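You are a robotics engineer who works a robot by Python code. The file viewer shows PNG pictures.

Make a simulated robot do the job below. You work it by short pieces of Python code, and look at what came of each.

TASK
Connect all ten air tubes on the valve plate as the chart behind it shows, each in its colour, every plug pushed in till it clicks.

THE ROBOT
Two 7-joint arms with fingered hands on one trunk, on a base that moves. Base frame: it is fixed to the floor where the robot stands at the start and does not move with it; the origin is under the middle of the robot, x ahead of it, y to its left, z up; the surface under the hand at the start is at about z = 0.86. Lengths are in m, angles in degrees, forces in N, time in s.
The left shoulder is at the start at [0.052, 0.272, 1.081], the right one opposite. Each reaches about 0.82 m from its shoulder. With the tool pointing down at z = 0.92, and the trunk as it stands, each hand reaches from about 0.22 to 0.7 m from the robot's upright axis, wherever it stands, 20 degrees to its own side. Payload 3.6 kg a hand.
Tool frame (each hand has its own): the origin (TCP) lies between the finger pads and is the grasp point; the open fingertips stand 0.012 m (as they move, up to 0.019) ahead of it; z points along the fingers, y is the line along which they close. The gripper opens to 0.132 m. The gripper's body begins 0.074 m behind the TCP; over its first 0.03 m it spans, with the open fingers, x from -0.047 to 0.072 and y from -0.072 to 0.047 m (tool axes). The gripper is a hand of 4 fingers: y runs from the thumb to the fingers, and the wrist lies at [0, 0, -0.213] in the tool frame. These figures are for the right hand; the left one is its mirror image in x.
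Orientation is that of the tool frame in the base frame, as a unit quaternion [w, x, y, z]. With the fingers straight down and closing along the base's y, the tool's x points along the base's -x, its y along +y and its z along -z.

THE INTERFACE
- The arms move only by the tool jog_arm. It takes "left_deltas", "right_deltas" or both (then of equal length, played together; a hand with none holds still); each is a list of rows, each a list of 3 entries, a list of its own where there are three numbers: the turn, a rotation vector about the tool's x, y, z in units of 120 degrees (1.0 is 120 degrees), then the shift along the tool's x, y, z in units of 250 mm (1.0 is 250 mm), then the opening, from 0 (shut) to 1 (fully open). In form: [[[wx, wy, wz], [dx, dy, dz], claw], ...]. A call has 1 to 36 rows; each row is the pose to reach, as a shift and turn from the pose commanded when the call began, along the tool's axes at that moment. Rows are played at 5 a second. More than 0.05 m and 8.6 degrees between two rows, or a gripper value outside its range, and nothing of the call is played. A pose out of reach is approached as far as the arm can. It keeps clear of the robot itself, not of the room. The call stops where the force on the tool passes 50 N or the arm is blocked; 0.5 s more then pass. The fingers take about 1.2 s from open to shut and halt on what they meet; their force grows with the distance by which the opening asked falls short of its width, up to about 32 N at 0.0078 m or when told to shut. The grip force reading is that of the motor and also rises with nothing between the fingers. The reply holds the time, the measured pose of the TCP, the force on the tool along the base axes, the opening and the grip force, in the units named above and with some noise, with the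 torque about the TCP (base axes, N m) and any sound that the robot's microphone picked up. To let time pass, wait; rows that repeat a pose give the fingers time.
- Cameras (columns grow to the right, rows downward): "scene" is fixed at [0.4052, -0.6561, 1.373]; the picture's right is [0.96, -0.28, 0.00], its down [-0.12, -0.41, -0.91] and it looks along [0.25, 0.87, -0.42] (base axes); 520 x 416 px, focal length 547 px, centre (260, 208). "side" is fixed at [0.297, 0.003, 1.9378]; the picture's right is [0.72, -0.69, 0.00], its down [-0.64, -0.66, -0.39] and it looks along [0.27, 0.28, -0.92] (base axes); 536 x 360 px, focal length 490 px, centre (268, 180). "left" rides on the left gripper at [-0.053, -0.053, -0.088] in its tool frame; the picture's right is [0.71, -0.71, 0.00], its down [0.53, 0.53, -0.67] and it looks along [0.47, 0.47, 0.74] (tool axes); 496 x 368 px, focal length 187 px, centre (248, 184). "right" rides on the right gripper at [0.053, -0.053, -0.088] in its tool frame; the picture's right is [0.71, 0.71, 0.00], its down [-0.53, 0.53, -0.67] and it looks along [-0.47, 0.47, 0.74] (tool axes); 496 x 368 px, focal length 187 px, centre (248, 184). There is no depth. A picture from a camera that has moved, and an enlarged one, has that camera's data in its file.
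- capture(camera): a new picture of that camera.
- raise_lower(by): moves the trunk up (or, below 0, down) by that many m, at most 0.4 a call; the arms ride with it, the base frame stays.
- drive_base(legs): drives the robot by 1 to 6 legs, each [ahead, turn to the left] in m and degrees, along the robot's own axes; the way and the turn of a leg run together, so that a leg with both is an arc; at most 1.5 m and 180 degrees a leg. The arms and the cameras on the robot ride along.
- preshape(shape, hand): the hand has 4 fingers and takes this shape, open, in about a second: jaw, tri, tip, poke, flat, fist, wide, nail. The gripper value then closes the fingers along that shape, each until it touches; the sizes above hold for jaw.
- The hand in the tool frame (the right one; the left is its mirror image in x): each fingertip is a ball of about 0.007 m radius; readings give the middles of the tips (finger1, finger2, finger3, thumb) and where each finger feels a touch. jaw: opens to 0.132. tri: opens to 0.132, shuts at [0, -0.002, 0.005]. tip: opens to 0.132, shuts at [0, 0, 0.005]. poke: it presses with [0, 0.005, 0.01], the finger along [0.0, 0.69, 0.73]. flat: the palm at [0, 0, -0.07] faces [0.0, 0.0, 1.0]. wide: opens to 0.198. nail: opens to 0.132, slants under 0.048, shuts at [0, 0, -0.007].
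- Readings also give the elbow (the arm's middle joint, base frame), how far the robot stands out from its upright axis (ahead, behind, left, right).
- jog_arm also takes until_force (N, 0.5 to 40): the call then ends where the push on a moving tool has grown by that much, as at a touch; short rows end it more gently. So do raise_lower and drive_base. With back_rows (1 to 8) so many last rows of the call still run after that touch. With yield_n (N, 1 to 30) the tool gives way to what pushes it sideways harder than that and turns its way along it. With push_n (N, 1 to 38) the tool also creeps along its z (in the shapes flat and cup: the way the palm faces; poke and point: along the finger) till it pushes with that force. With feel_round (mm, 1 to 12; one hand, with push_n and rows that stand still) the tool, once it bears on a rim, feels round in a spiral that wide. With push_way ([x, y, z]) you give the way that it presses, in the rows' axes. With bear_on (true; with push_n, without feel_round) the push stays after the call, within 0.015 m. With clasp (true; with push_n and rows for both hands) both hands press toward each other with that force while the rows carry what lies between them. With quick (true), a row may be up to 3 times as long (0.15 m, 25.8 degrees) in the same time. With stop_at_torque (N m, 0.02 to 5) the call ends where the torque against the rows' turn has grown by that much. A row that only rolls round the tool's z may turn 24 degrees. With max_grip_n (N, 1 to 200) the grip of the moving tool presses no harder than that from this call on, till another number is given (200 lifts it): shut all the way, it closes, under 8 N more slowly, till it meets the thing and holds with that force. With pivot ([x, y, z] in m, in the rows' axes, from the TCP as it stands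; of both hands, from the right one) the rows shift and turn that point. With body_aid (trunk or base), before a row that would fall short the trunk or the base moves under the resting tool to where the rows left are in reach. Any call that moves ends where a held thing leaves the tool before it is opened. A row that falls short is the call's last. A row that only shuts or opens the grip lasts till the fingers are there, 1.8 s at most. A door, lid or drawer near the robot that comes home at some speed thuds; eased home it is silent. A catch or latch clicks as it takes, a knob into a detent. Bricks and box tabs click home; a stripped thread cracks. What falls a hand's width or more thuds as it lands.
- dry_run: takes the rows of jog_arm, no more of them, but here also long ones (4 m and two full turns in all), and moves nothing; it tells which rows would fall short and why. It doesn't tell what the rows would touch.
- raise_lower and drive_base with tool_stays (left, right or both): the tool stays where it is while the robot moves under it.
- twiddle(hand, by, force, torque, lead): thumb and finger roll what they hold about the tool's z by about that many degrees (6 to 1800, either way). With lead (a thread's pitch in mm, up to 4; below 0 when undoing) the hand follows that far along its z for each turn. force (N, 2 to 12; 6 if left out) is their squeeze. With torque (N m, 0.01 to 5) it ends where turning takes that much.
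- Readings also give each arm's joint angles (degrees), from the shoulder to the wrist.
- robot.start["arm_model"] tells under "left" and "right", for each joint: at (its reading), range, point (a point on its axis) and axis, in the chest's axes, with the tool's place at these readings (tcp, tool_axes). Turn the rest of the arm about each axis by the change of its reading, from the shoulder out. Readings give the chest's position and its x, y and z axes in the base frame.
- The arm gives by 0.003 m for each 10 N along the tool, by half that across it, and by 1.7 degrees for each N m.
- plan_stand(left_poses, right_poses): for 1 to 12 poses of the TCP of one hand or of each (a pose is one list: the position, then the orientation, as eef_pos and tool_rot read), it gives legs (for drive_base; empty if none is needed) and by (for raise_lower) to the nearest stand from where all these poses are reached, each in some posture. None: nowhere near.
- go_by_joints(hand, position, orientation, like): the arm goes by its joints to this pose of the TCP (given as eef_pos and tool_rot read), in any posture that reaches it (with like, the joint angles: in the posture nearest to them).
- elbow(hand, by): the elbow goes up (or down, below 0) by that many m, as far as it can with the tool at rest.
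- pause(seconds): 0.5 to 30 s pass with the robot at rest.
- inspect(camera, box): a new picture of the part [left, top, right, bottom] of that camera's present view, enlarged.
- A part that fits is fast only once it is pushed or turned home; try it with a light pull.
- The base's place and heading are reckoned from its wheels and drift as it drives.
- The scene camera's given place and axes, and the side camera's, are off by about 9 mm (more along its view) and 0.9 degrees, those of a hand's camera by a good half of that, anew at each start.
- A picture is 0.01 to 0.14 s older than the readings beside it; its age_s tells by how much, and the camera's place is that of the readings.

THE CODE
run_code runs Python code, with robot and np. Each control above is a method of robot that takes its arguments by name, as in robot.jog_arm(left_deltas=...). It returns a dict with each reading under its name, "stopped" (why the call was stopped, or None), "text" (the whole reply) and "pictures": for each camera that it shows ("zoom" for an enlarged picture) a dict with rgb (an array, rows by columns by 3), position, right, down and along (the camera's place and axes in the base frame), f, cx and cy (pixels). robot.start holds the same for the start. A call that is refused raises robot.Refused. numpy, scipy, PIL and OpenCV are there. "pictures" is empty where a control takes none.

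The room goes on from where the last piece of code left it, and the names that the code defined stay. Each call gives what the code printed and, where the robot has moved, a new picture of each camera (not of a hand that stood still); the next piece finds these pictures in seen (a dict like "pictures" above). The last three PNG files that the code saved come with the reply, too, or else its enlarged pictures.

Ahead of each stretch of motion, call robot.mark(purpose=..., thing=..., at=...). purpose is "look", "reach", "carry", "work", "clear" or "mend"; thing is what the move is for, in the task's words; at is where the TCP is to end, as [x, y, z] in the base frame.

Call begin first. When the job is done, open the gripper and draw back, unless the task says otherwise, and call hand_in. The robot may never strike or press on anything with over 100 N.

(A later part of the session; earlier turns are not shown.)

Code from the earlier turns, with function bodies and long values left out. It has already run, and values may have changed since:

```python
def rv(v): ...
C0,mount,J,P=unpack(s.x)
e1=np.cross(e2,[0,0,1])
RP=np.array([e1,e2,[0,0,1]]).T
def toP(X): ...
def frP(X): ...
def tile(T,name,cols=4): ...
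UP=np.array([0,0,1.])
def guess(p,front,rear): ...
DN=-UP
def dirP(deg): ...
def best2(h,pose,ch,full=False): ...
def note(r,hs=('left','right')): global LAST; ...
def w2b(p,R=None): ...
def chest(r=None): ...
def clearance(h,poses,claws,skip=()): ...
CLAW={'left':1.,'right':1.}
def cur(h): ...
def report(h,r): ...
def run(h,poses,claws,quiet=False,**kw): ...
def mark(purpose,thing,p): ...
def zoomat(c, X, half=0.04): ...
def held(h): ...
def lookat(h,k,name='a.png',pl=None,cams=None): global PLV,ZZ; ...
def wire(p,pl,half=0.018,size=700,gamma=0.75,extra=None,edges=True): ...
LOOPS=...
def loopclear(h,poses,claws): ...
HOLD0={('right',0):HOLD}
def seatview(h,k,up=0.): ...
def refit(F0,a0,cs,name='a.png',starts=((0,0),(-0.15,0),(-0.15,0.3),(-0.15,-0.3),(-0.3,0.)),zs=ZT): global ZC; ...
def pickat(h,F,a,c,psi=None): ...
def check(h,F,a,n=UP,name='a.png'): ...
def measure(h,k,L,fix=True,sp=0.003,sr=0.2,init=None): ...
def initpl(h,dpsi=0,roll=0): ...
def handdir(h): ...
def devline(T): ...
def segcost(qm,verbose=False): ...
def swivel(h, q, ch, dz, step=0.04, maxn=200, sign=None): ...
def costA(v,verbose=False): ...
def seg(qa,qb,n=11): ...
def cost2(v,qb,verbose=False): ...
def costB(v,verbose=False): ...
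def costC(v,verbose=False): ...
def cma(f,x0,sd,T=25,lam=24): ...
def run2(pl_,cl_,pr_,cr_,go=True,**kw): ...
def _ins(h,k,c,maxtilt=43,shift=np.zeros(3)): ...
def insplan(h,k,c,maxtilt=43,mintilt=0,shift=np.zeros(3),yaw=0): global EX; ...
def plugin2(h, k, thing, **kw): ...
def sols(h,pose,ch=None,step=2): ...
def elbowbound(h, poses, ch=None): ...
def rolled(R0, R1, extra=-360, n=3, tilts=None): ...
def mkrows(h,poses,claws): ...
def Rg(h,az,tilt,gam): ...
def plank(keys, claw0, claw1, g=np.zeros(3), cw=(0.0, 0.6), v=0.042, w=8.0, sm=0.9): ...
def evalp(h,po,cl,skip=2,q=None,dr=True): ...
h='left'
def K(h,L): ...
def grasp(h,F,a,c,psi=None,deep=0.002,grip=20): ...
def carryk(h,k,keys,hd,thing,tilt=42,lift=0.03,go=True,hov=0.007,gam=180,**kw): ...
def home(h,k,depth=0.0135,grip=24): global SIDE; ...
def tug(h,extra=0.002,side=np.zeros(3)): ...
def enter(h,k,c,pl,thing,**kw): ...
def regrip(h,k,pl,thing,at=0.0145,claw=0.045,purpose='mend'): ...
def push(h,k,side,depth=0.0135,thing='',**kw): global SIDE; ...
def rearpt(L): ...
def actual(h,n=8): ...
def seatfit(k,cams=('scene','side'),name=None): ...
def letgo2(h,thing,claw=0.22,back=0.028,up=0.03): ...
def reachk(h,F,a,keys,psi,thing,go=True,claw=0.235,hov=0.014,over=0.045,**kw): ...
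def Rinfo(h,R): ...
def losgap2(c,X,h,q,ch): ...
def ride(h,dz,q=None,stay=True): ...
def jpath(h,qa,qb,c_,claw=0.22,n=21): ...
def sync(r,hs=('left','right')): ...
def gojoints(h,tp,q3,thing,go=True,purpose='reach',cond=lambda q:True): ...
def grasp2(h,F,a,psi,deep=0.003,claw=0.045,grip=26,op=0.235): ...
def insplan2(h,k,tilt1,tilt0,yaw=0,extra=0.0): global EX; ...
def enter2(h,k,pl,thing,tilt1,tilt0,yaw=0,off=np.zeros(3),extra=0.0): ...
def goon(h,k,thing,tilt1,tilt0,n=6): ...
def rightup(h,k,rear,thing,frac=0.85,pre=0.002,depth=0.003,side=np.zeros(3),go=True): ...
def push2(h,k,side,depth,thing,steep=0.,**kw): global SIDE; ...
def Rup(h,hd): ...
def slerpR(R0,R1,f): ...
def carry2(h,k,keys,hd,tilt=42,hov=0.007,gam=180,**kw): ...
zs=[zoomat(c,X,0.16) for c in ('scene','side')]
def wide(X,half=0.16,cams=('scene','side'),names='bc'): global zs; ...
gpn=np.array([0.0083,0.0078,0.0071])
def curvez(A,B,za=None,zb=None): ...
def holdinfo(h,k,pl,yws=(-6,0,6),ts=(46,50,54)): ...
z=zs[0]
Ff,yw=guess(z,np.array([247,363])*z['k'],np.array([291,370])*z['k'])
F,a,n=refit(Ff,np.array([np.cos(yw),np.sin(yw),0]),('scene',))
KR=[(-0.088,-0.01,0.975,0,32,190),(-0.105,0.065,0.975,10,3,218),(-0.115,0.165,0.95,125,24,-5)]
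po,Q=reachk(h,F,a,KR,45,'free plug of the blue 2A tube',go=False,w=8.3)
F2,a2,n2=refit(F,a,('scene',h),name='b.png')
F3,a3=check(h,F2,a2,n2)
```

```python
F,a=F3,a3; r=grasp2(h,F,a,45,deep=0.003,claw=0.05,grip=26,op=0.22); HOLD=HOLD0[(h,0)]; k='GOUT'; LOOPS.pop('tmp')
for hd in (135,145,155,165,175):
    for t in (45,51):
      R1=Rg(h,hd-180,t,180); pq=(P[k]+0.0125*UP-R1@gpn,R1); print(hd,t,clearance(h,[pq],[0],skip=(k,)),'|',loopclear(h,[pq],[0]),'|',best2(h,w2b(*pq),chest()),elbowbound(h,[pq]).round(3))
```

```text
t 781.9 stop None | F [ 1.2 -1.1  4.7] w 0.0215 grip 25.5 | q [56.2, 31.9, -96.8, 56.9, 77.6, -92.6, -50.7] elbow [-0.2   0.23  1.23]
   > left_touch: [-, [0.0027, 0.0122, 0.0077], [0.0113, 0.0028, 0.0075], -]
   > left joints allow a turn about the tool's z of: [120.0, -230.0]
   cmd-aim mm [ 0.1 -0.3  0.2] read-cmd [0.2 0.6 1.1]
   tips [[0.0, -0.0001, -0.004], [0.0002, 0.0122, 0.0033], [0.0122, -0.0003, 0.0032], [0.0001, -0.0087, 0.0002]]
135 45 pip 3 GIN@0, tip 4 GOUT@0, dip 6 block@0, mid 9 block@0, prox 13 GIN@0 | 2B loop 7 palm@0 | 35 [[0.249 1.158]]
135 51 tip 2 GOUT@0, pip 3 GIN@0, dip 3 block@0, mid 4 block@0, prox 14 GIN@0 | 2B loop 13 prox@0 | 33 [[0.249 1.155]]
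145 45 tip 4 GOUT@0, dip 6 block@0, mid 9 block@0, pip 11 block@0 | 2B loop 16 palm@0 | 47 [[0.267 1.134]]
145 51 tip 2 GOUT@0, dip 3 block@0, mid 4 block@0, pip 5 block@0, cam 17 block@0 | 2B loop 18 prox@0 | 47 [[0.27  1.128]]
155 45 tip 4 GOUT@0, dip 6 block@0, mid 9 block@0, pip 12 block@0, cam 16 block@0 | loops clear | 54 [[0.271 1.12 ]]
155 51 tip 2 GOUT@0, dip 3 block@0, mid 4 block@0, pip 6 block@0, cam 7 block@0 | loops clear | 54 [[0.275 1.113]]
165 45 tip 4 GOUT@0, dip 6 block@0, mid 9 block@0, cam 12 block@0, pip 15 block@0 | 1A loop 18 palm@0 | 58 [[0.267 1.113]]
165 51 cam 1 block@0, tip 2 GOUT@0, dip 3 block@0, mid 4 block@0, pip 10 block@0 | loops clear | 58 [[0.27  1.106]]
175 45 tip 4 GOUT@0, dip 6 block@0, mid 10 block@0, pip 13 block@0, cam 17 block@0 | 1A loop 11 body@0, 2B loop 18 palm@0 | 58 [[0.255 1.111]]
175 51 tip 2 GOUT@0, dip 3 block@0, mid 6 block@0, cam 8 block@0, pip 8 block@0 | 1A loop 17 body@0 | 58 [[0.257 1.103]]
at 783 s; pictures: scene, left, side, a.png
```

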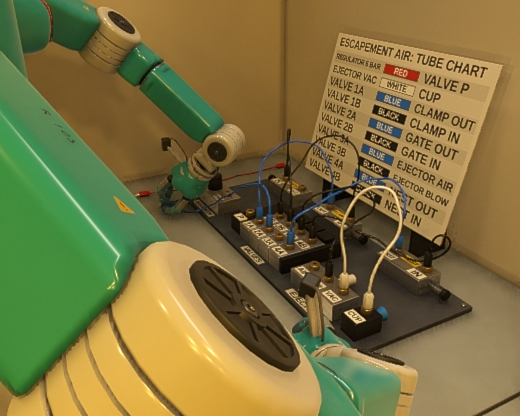

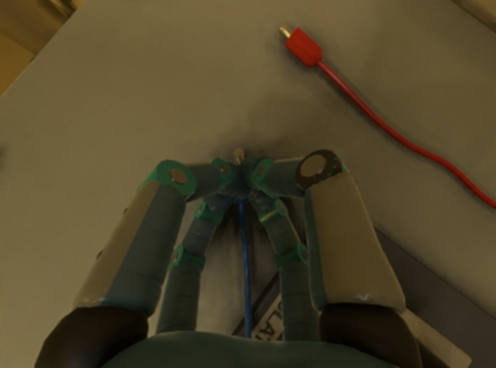

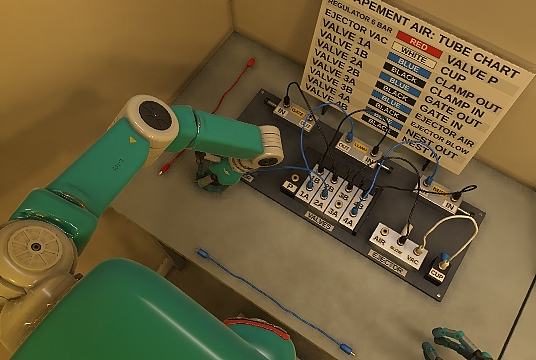

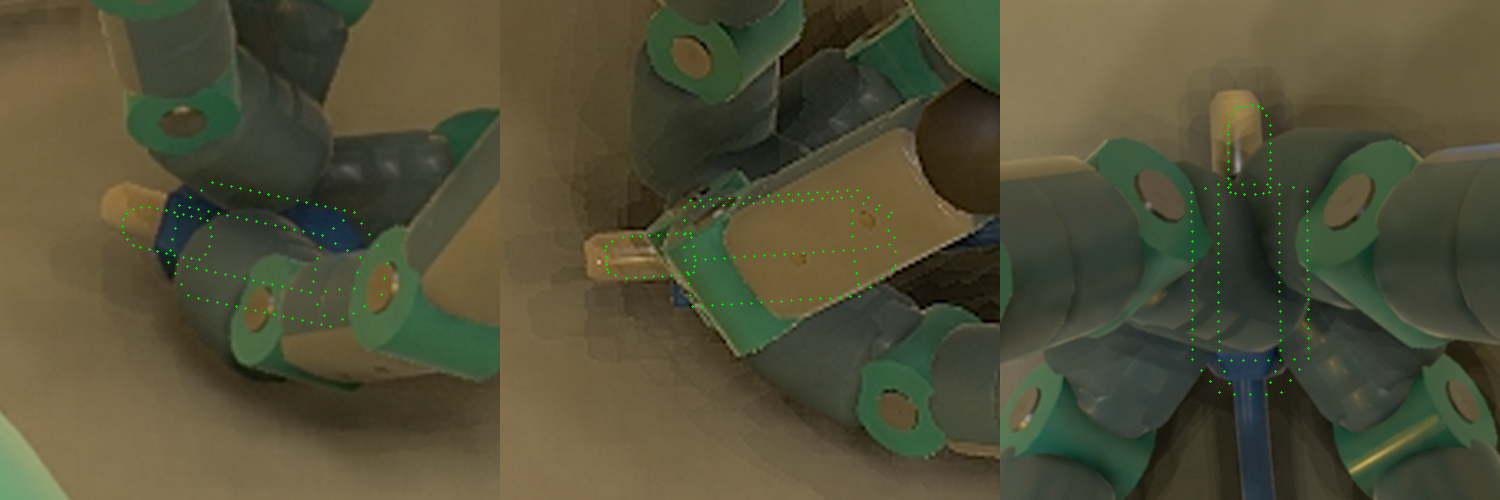

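```python
KC=[(-0.122,0.236,0.895,127,43,0),(-0.095,0.205,0.95,128,25,0),(-0.02,0.17,0.985,130,0,-5),(0.06,0.15,0.972,-38,26,180),(0.125,0.113,0.948,-34,42,180)]
def carry3(h,k,keys,hd,tilt=42,hov=0.007,over=0.014,gam=180,**kw):
    p,R=cur(h); t0=p+R@HOLD[0]; R1=Rg(h,hd-180,tilt,gam)
    return plank([(t0,R)]+K(h,keys)+[(P[k]+(hov+over)*UP+0.003*dirP(hd),R1),(P[k]+hov*UP,R1)],CLAW[h],CLAW[h],g=HOLD[0],**kw)
po,cl=carry3(h,k,KC,146,tilt=46,v=0.036); Q,ok=evalp(h,po,cl); print(np.degrees(Q[::3]).round().astype(int))
```

```text
18 rows, step [0.028 6.647] pip 13 GIN@15, mid 17 GIN@15, tip 17 GOUT@15 | 1A loop 20 pip@15, 2B loop 2 pip@15
   model: end q [47, 38, -63, 54, 84, -21, -65] elbow [-0.22  0.27  1.21] maxY 0.355 minZ 1.213 margin 22 minq2 34 err 0.1 other arm 0.52 forearm-loop 0.048 1A
   elbow bound Y 0.355@11 | every row is in reach
[[ 57  34 -96  61  78 -93 -50]
 [ 61  48 -88  82  78 -88 -44]
 [ 59  55 -77  88  78 -79 -43]
 [ 53  58 -67  88  75 -65 -44]
 [ 47  55 -62  82  72 -46 -44]
 [ 46  45 -63  66  73 -25 -51]]
at 786 s; pictures: scene, side
```

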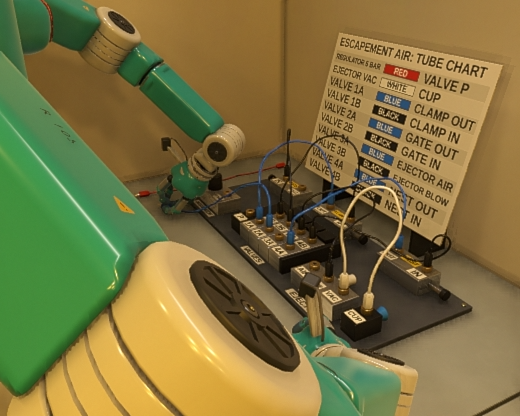

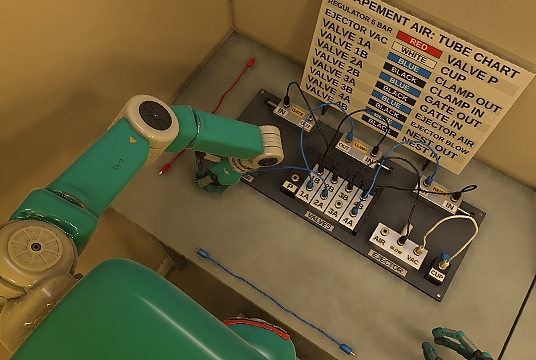

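```python
KC=[(-0.122,0.236,0.895,127,43,0),(-0.095,0.195,0.945,128,27,0),(-0.02,0.15,0.965,135,6,-5),(0.055,0.135,0.955,-30,14,183),(0.115,0.115,0.94,-31,35,181)]
po,cl=carry3(h,k,KC,147,tilt=46,v=0.036,over=0.012); Q,ok=evalp(h,po,cl); print(np.degrees(Q[::3]).round().astype(int)); print(elbowbound(h,po)[:,0].round(3))
```

```text
18 rows, step [0.025 6.498] pip 14 GIN@15, tip 17 GOUT@15, mid 18 GIN@15 | 1A loop 16 pip@13, 2B loop 3 prox@15
   model: end q [46, 38, -62, 55, 80, -21, -61] elbow [-0.22  0.28  1.21] maxY 0.318 minZ 1.212 margin 22 minq2 34 err 0.1 other arm 0.52 forearm-loop 0.047 1A
   elbow bound Y 0.318@12 | every row is in reach
[[ 57  34 -96  60  78 -93 -50]
 [ 61  45 -88  80  79 -89 -43]
 [ 60  49 -78  82  78 -82 -39]
 [ 56  50 -71  79  74 -69 -37]
 [ 51  49 -65  76  68 -51 -37]
 [ 46  43 -62  64  69 -28 -46]]
[0.249 0.268 0.282 0.294 0.3   0.304 0.306 0.308 0.311 0.314 0.316 0.317
 0.318 0.317 0.312 0.3   0.287 0.277]
at 788 s; pictures: scene, side
```

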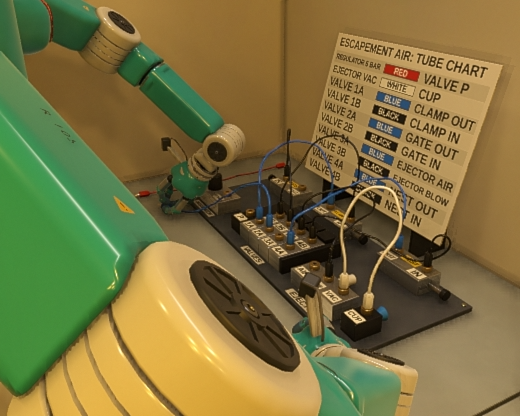

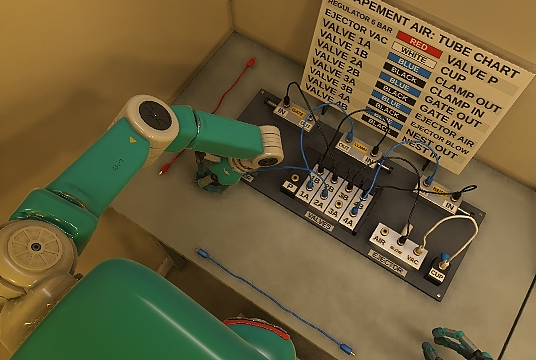

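```python
mark('carry','blue tube VALVE 2A - GATE OUT',po[-1][0]); r=run(h,po,cl); print('   tips',r[h+'_fingertips']); pa,Ra=actual(h); print('actual-cmd',((pa-cur(h)[0])@RP*1000).round(1)); lookat(h,k); wide(frP((0.1,0.06,0.96)),0.12)
```

```text
t 792.1 stop None | F [-0.4  0.9 -0.2] w 0.0215 grip 25.8 | q [48.5, 39.7, -68.4, 56.3, 81.4, -18.0, -56.6] elbow [-0.22  0.28  1.22]
   > left_touch: [-, [0.003, 0.0122, 0.0068], [0.0107, 0.003, 0.0083], -]
   > left joints allow a turn about the tool's z of: [110.0, -290.0]
   cmd-aim mm [0.  0.6 0.2] read-cmd [-0.4 -0.3 -0.3]
   tips [[0.0, -0.0001, -0.004], [0.0002, 0.0122, 0.0033], [0.0122, -0.0003, 0.0032], [0.0001, -0.0087, 0.0002]]
actual-cmd [ 0.3  1.2 -1.9]
at 796 s; pictures: scene, left, side, a.png, b.png, c.png
```

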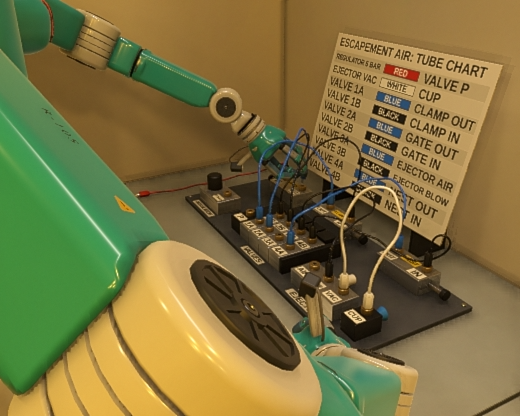

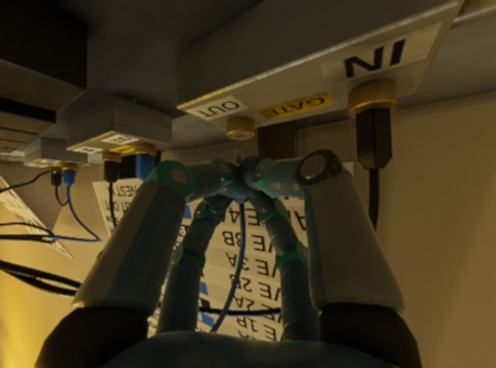

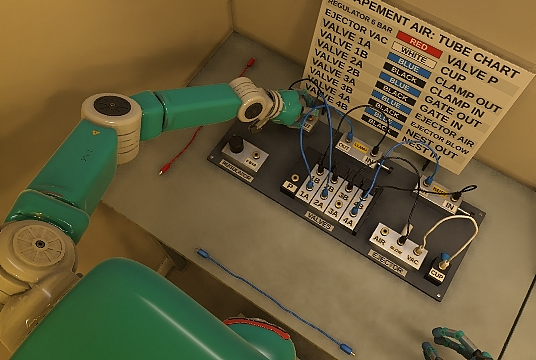

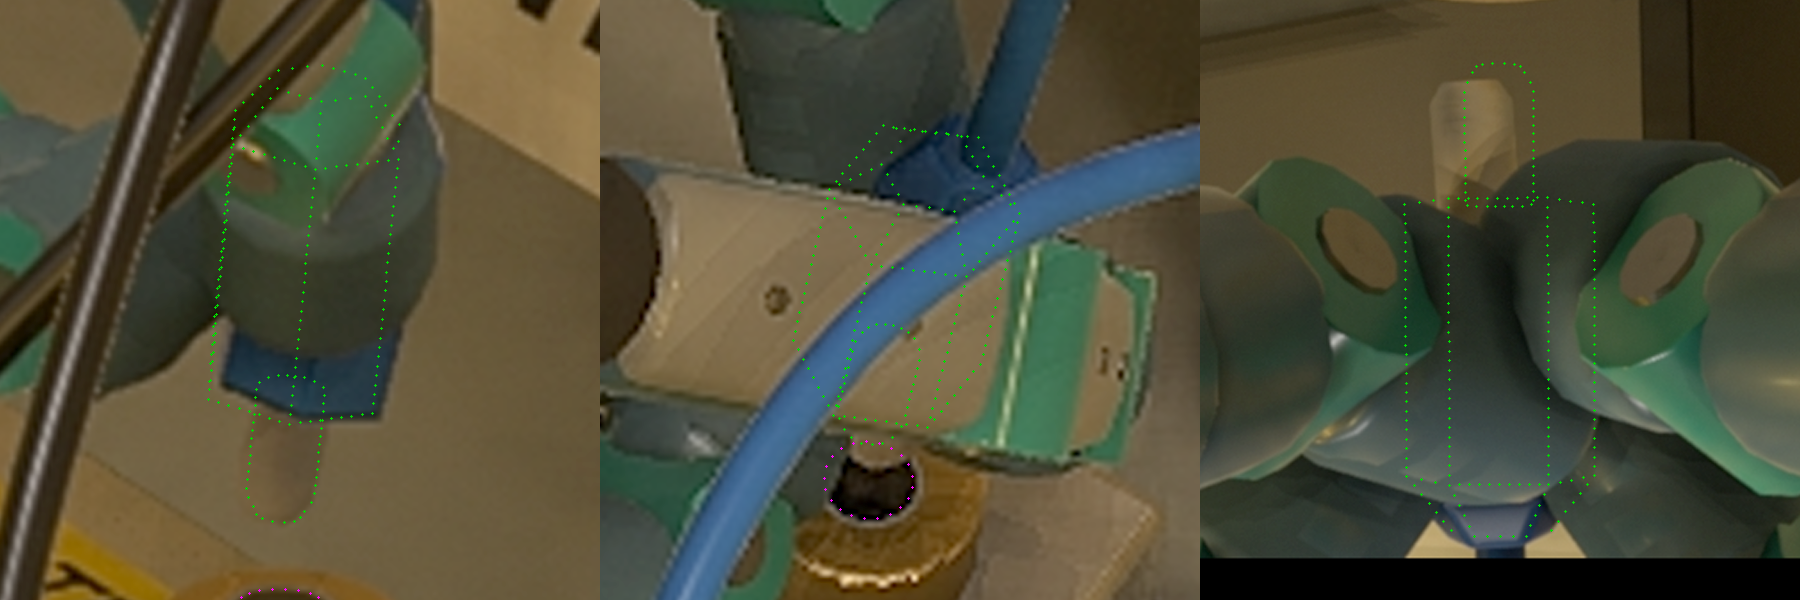

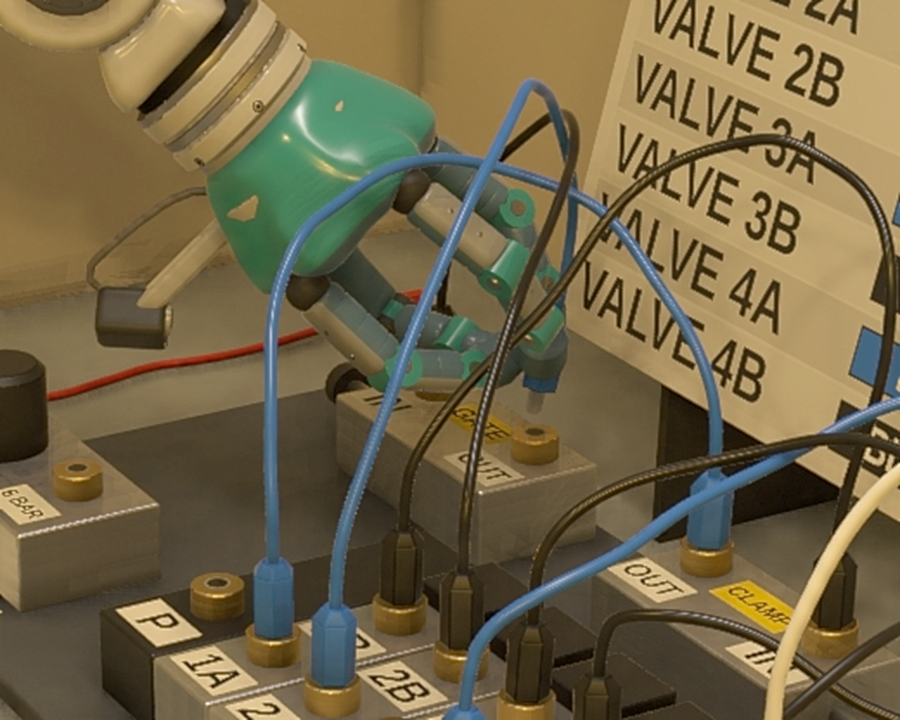

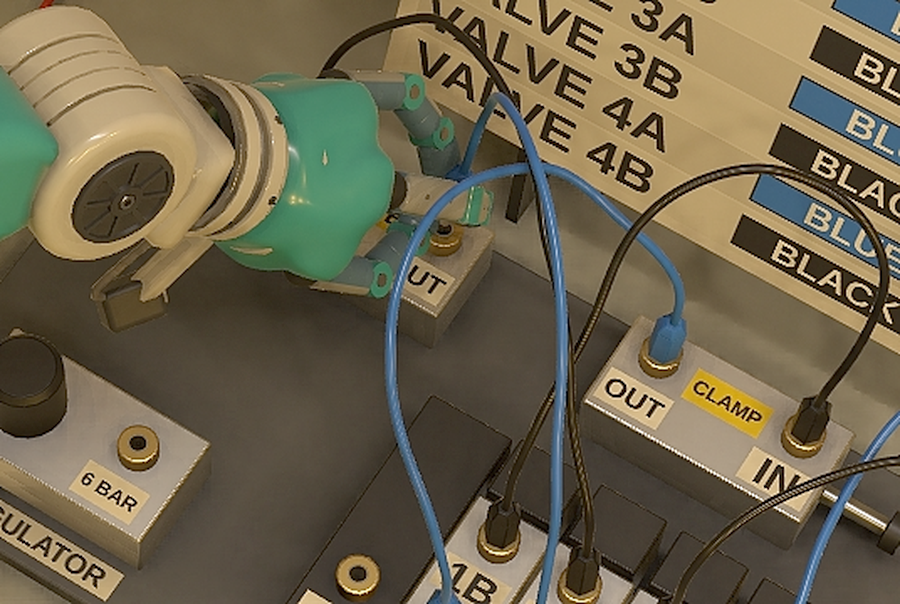

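```python
pl=measure(h,k,[('pinsil',(278,523)),('pinsil',(244,480)),('pinsil',(322,470)),('front',(222,383)),('front',(286,416)),('front',(381,418)),('rearc',(993,152)),('sil',(955,115)),('sil',(1038,175)),('pinsil',(878,463)),('pinsil',(848,440)),('pinsil',(1430,115)),('pinsil',(1513,115)),('pinsil',(1472,79)),('rear',(1472,545)),('rear',(1527,543))],init=initpl(h,5,0))
holdinfo(h,k,pl,(-4,0,4),(48,52))
```

```text
ports ['GOUT'] shift [-0.1 -0.1 -0.2] [ 0.1  0.2 -0.1] res px 0.0
res [ 0.1  0.1  0.3 -0.3  0.   0.4  0.1 -0.3  0.3 -0.4 -0.   0.1 -0.6  0.
  0.2  0.6  0.5  0.1  0.2  0.1 -0.2 -0.1] tip sd mm [0.2 0.3 0.1]
tip - port mm [-1.5 -1.   8.1] axis [-0.192  0.069 -0.979]
psi 57.4 side -2.6
0.0234 [0.0069 0.0084 0.0067] [0.0062 0.006  0.0032] [-31.  57. 183.]
-4 48 [-35.  48. 183.] tip 3 GOUT@0, dip 5 block@0, mid 8 block@0, pip 10 block@0 | 2B loop 18 prox@0
-4 52 [-35.  52. 183.] tip 2 GOUT@0, dip 3 block@0, mid 5 block@0, pip 6 block@0 | 2B loop 18 prox@0
0 48 [-31.  48. 183.] tip 3 GOUT@0, dip 5 block@0, mid 8 block@0, pip 10 block@0, cam 19 block@0 | 2B loop 20 prox@0
0 52 [-31.  52. 183.] tip 2 GOUT@0, dip 3 block@0, mid 5 block@0, pip 6 block@0, cam 15 block@0 | loops clear
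4 48 [-27.  48. 183.] tip 3 GOUT@0, dip 5 block@0, mid 8 block@0, pip 10 block@0, cam 15 block@0 | loops clear
4 52 [-27.  52. 183.] tip 2 GOUT@0, dip 3 block@0, mid 5 block@0, pip 6 block@0, cam 11 block@0 | loops clear
at 798 s; pictures: a.png
```

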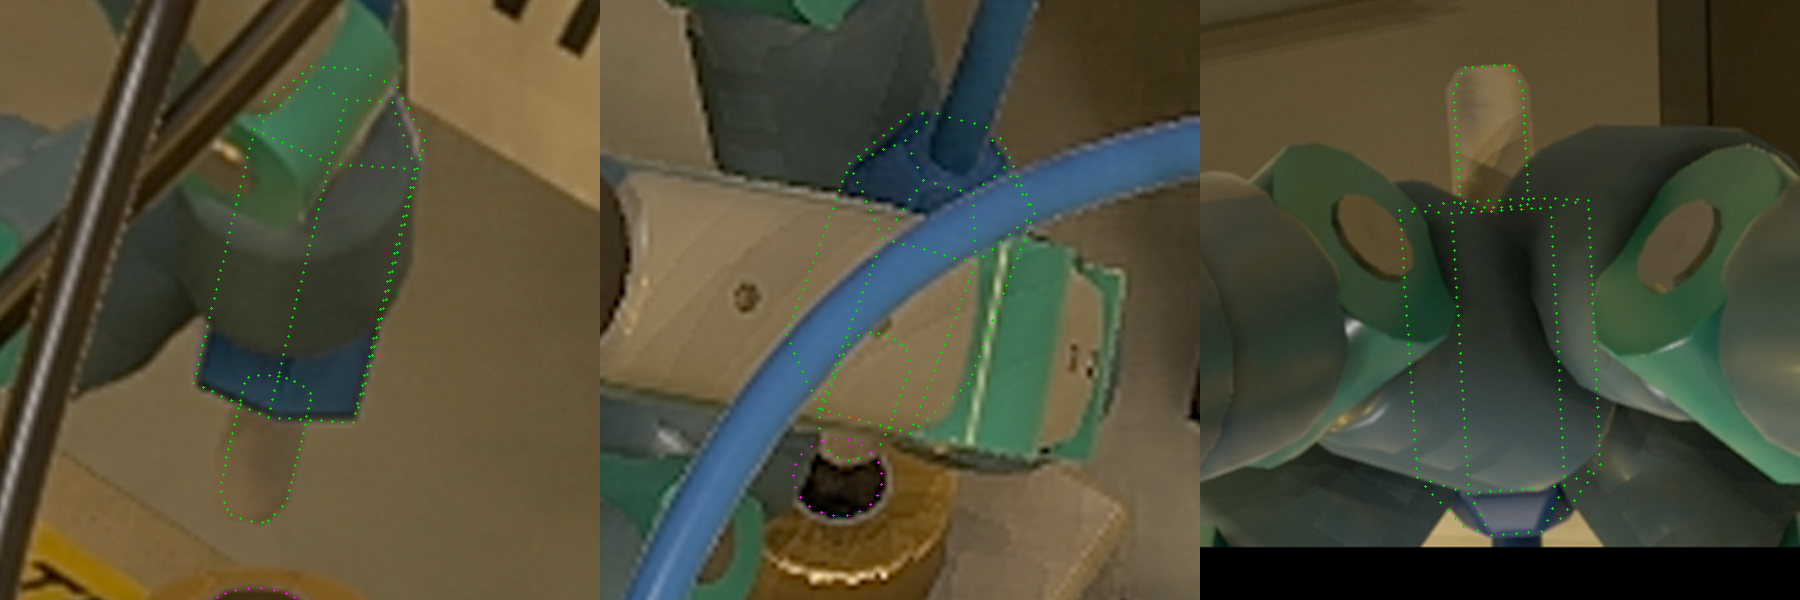

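```python
r=enter2(h,k,pl,'blue tube plug into GATE OUT',50,52,yaw=0); pa,Ra=actual(h); print('actual-cmd',((pa-cur(h)[0])@RP*1000).round(1))
```

```text
lever 0.0234 hand tilt 57.5 left to the hole 7.5
12 seated: tip 2 GOUT@12, dip 4 block@12, mid 7 block@12, pip 8 block@12, cam 17 block@12 | 2B loop 9 palm@0 | every row is in reach
t 803.0 stop None | F [ 3.1 -1.8  3.9] w 0.0212 grip 26.0 | q [46.7, 38.8, -70.2, 55.0, 80.9, -10.0, -57.9] elbow [-0.23  0.28  1.21]
   > left_touch: [-, [0.003, 0.0116, 0.0063], [0.0098, 0.0033, 0.0073], -]
   > left joints allow a turn about the tool's z of: [360.0, -300.0]
   cmd-aim mm [ 0.  -0.1 -0.1] read-cmd [ 2.1 -1.3  2.6]
F toward hand -3.6, sideways -0.1
actual-cmd [ 1.7 -1.3  2.8]
at 806 s; pictures: scene, left, side, a.png
```

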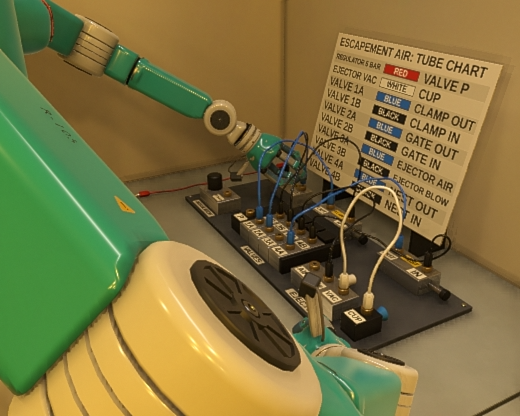

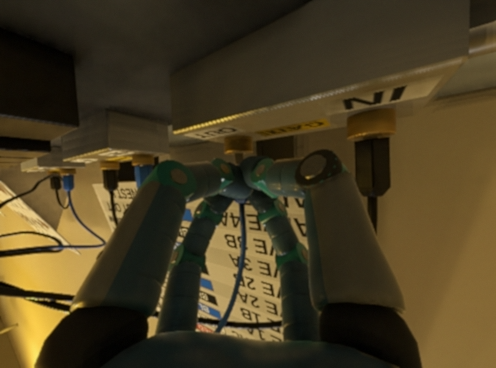

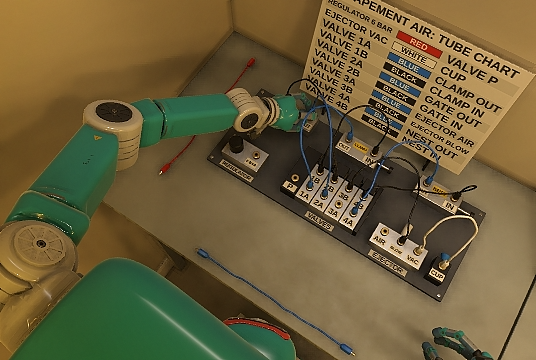

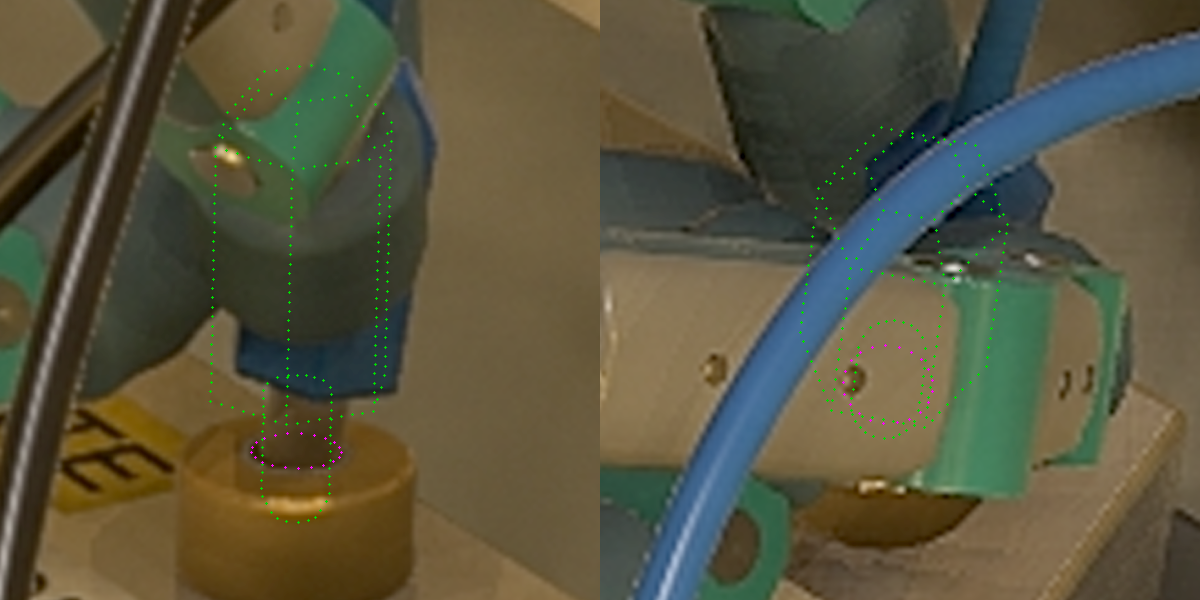

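```python
CLAW[h]=0; r=push2(h,k,0.0012*handdir(h),0.0135,'blue tube plug into GATE OUT',0,max_grip_n=200); seatview(h,k)
```

```text
t 808.6 stop None | F [-0.8 -1.  17.9] w 0.0185 grip 32.3 | q [45.4, 37.1, -67.9, 52.3, 89.6, -9.5, -69.2] elbow [-0.23  0.28  1.21]
   > left_touch: [-, [0.0028, 0.0111, 0.006], [0.0101, 0.0031, 0.0067], -]
   > left joints allow a turn about the tool's z of: [100.0, -300.0]
   cmd-aim mm [-0.1 -0.   0. ] read-cmd [ 2.6 -2.3 10.6]
   tips [[0.0149, -0.0007, -0.0159], [0.0002, 0.0122, 0.0033], [0.0112, 0.0, 0.0026], [0.0001, -0.0012, -0.0041]] F toward hand 0.2
at 810 s; pictures: scene, left, side, a.png
```

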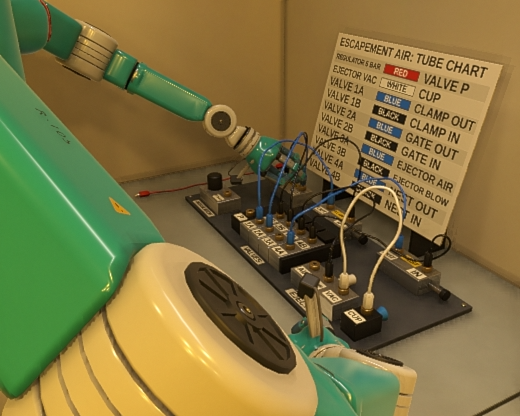

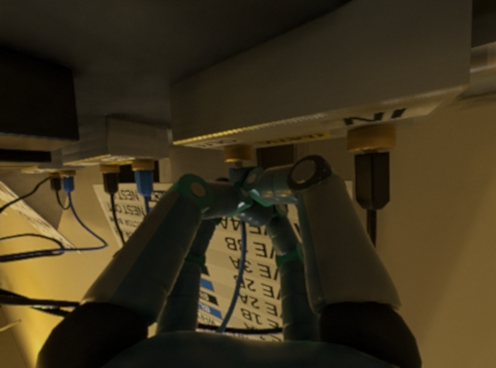

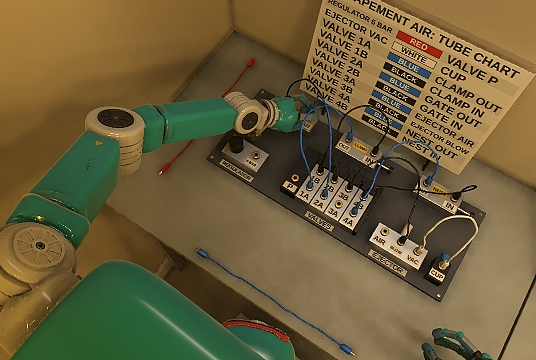

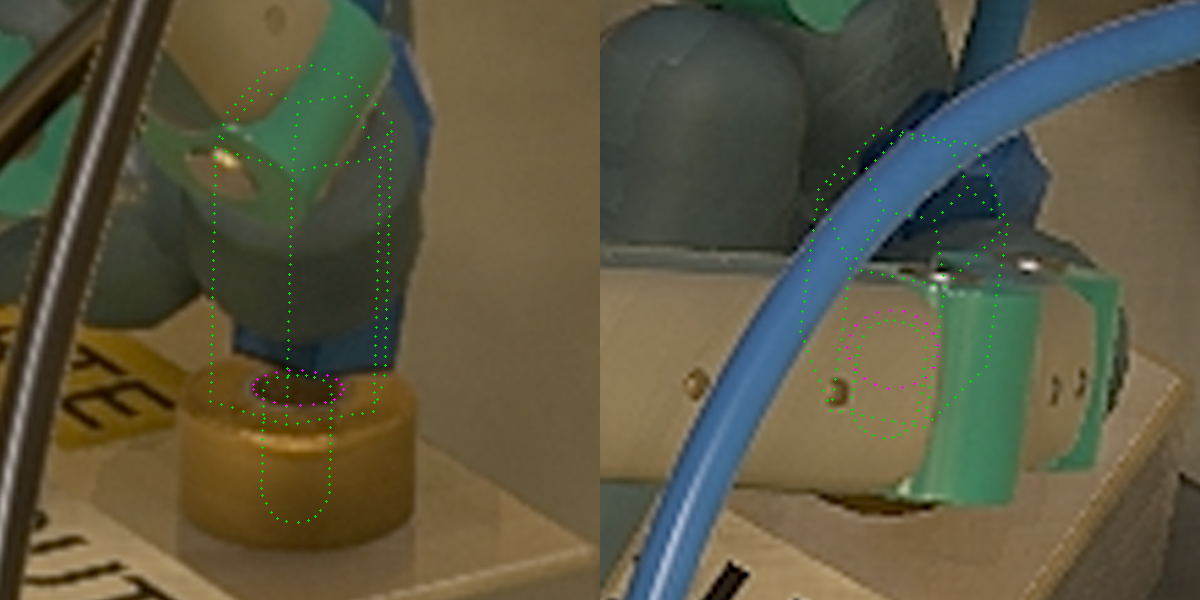

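```python
n0=held(h)[2]; a0=DN+0.12*handdir(h); a0/=np.linalg.norm(a0); n0=n0-a0*(n0@a0); n0/=np.linalg.norm(n0)
pl=measure(h,k,[('front',(231,350)),('front',(306,372)),('front',(395,369)),('sil',(432,120)),('sil',(402,35)),('sil',(925,90)),('sil',(1048,180)),('sil',(1030,140))],fix=False,init=(P[k]+0.0035*UP-0.0006*handdir(h),a0,n0),sp=0.001,sr=0.1)
pa,Ra=actual(h); print(Rinfo(h,Ra),Rinfo(h,cur(h)[1]),((pa-cur(h)[0])@RP*1000).round(1),handdir(h)@RP)
```

```text
res [ 0.1 -0.2  0.   0.2 -0.   0.1  0.1  0.  -0.1  0.  -0.1] tip sd mm [1.1 1.7 0.3]
tip - port mm [-0.2 -1.9 -5.9] axis [-0.092 -0.005 -0.996]
[-31.  51. 183.] [-31.  50. 183.] [ 3.6 -1.8  7. ] [-0.8565047   0.51613922  0.        ]
at 813 s; pictures: a.png
```

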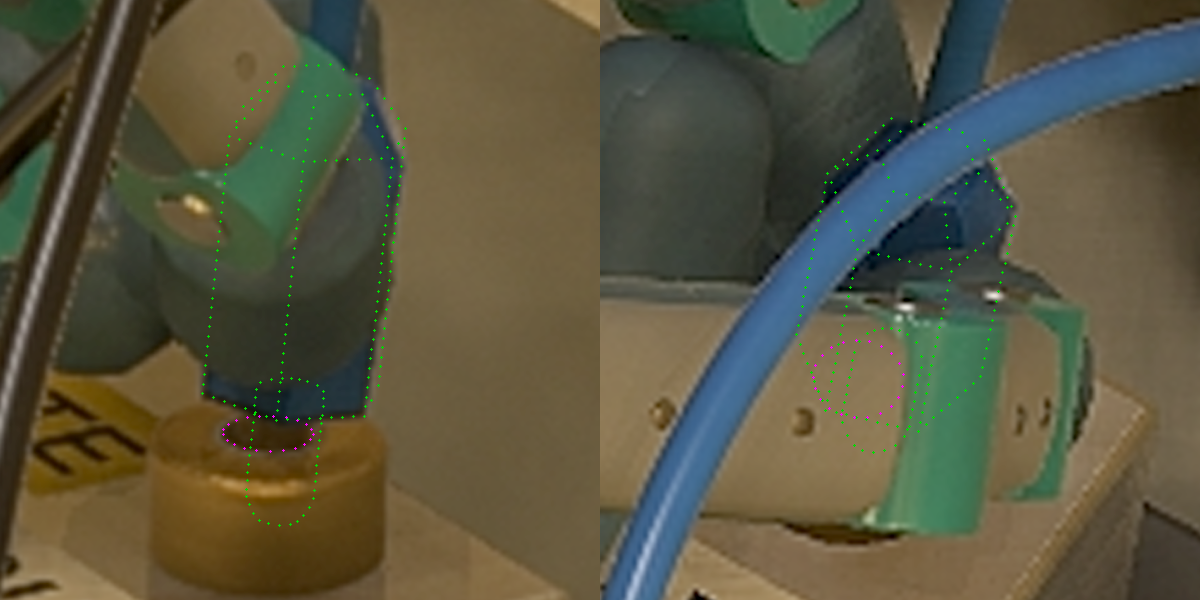

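```python
p,R=cur(h); hd_=handdir(h); piv=P[k]-0.003*UP; vv=np.cross(UP,hd_)*np.radians(4.0); d=rv(vv)@(pa-piv)-(pa-piv)+0.001*hd_; print((d@RP*1000).round(1),Rinfo(h,rv(vv)@R))
po=[(p+f*d-z*UP,rv(vv*f)@R) for f,z in((0.3,0),(0.65,0),(1,0.0003),(1,0.001),(1,0.002),(1,0.0028),(1,0.0028))]
mark('work','blue tube plug into GATE OUT',po[-1][0]); r=run(h,po,[0]*len(po),until_force=12); print(r['left_fingertips'],'F toward hand %.1f'%(np.array(r[h+'_wrist_force'])@handdir(h))); seatview(h,k)
```

```text
[-1.4  0.9 -0.7] [-31.  54. 183.]
t 814.7 stop None | F [ 1.7 -1.3 16.3] w 0.0185 grip 32.8 | q [40.4, 34.9, -58.7, 51.2, 97.9, -8.8, -86.4] elbow [-0.25  0.27  1.18]
   > left_touch: [-, [0.0025, 0.0106, 0.0066], [0.0106, 0.0026, 0.0061], -]
   > left joints allow a turn about the tool's z of: [80.0, -310.0]
   cmd-aim mm [-0.1  0.1  0. ] read-cmd [ 2.7 -2.1 10.4]
[[0.0149, -0.0007, -0.0159], [0.0002, 0.0122, 0.0033], [0.0112, 0.0, 0.0026], [0.0001, -0.0012, -0.0041]] F toward hand -2.1
at 816 s; pictures: scene, left, side, a.png
```

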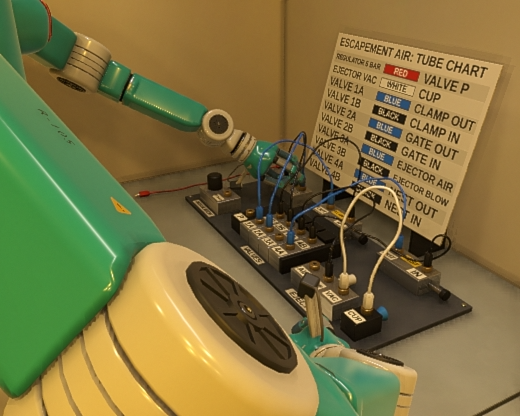

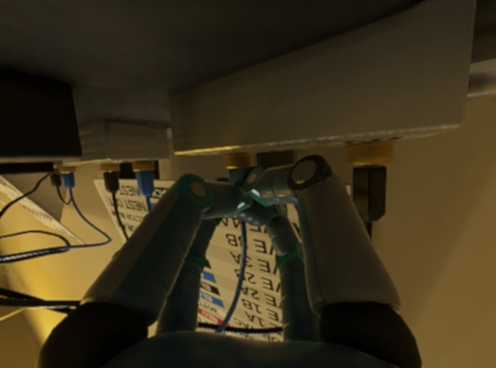

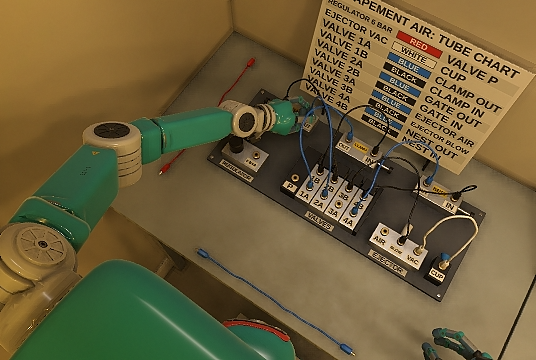

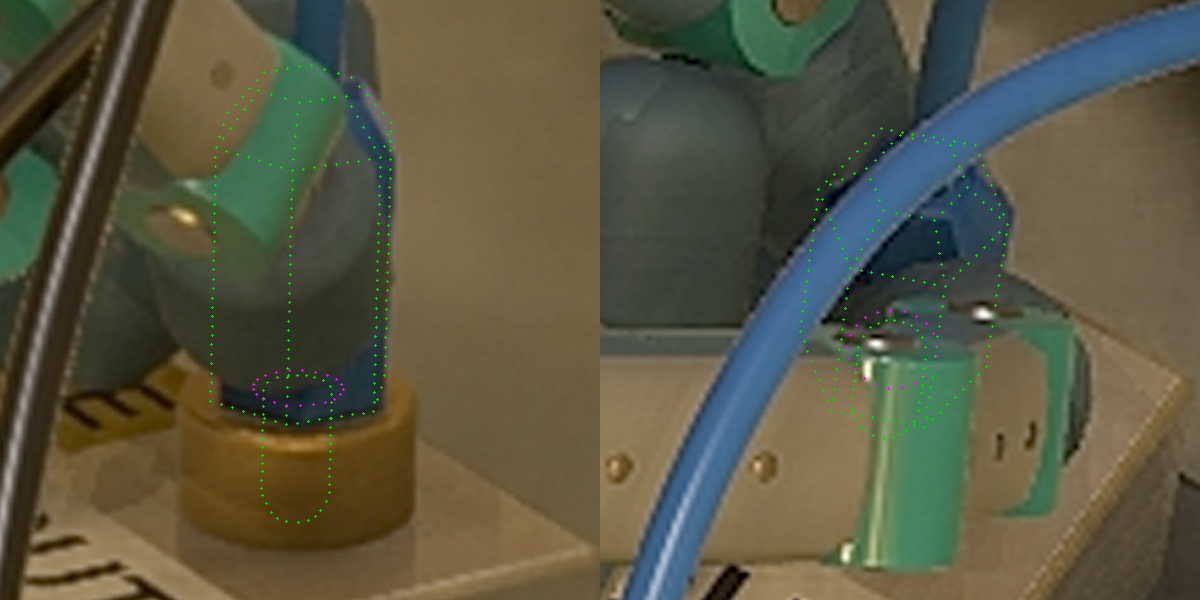

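```python
print([l for l in r['text'].split('\n') if 'heard' in l or 'sound' in l]); c_=robot.capture(camera='scene'); print(c_['text'][:400])
Z=[zoomat('scene',P[k]+0.004*UP,0.005),zoomat('left',P[k],0.03)]
T=[wire(z,(P[k],DN,e1),0.02 if i==0 else 0.035,800,0.6,edges=False) for i,z in enumerate(Z)]; tile(T,'a.png',2)
```

```text
[]
taken
at 818 s; pictures: a.png
```

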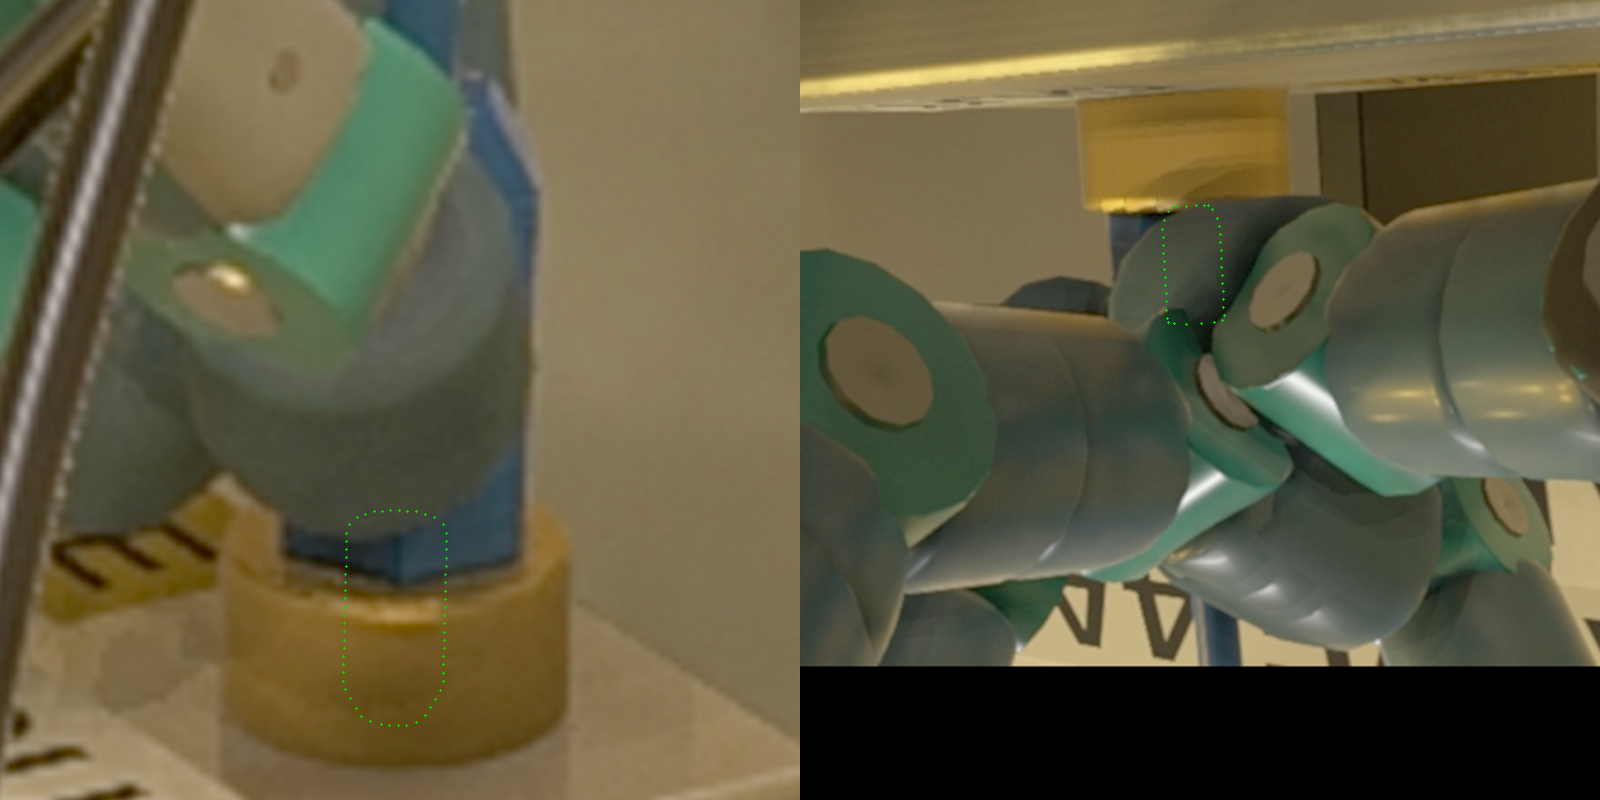

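```python
r=robot.pause(seconds=0.5); note(r); report(h,r)
```

```text
t 820.8 stop None | F [ 0.6 -0.9 15.9] w 0.0185 grip 32.1 | q [40.4, 35.0, -58.7, 51.2, 97.9, -8.9, -86.4] elbow [-0.24  0.27  1.18]
   > left_mean force: [0.96, -1.15, 15.67]
   > left_touch: [-, [0.003, 0.0109, 0.007], [0.0103, 0.004, 0.0071], -]
   > right_mean force: [0.01, -0.11, -0.09]
at 821 s; pictures: scene, side
```

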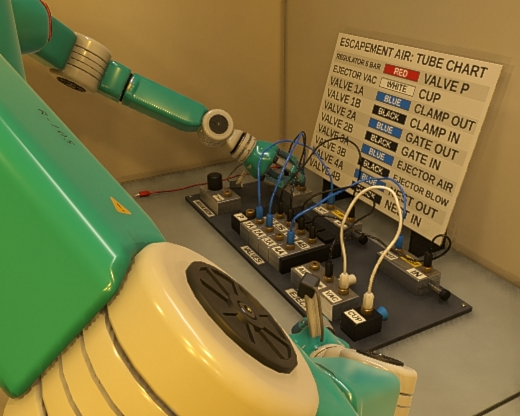

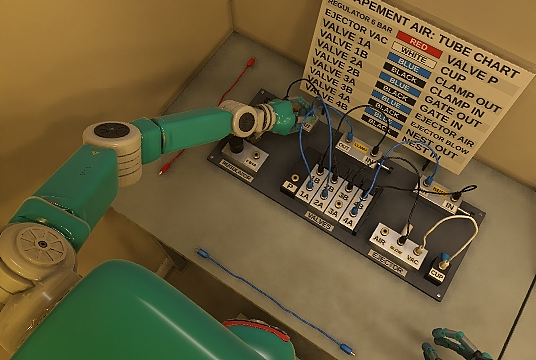

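```python
p,R=cur(h); po=[(p-z*UP+0.0003*hd_*f,R) for z,f in((0.001,0.5),(0.002,1),(0.0026,1),(0.0026,1))]
mark('work','blue tube plug into GATE OUT',po[-1][0]); r=run(h,po,[0]*len(po),until_force=10); print(r['left_fingertips'],'F toward hand %.1f'%(np.array(r[h+'_wrist_force'])@handdir(h))); seatview(h,k)
```

```text
t 822.1 stop None | F [-0.7 -2.5 19.6] w 0.0185 grip 31.8 | q [40.0, 34.5, -57.5, 50.7, 98.6, -9.5, -88.4] elbow [-0.25  0.27  1.18]
   > left_touch: [-, [0.0031, 0.0108, 0.0074], [0.0105, 0.0035, 0.0069], -]
   > left joints allow a turn about the tool's z of: [80.0, -310.0]
   cmd-aim mm [ 0.  -0.2  0.1] read-cmd [ 2.9 -1.9 12.7]
[[0.0149, -0.0007, -0.0159], [0.0002, 0.0122, 0.0033], [0.0112, 0.0, 0.0026], [0.0001, -0.0012, -0.0041]] F toward hand -0.6
at 823 s; pictures: scene, side, a.png
```

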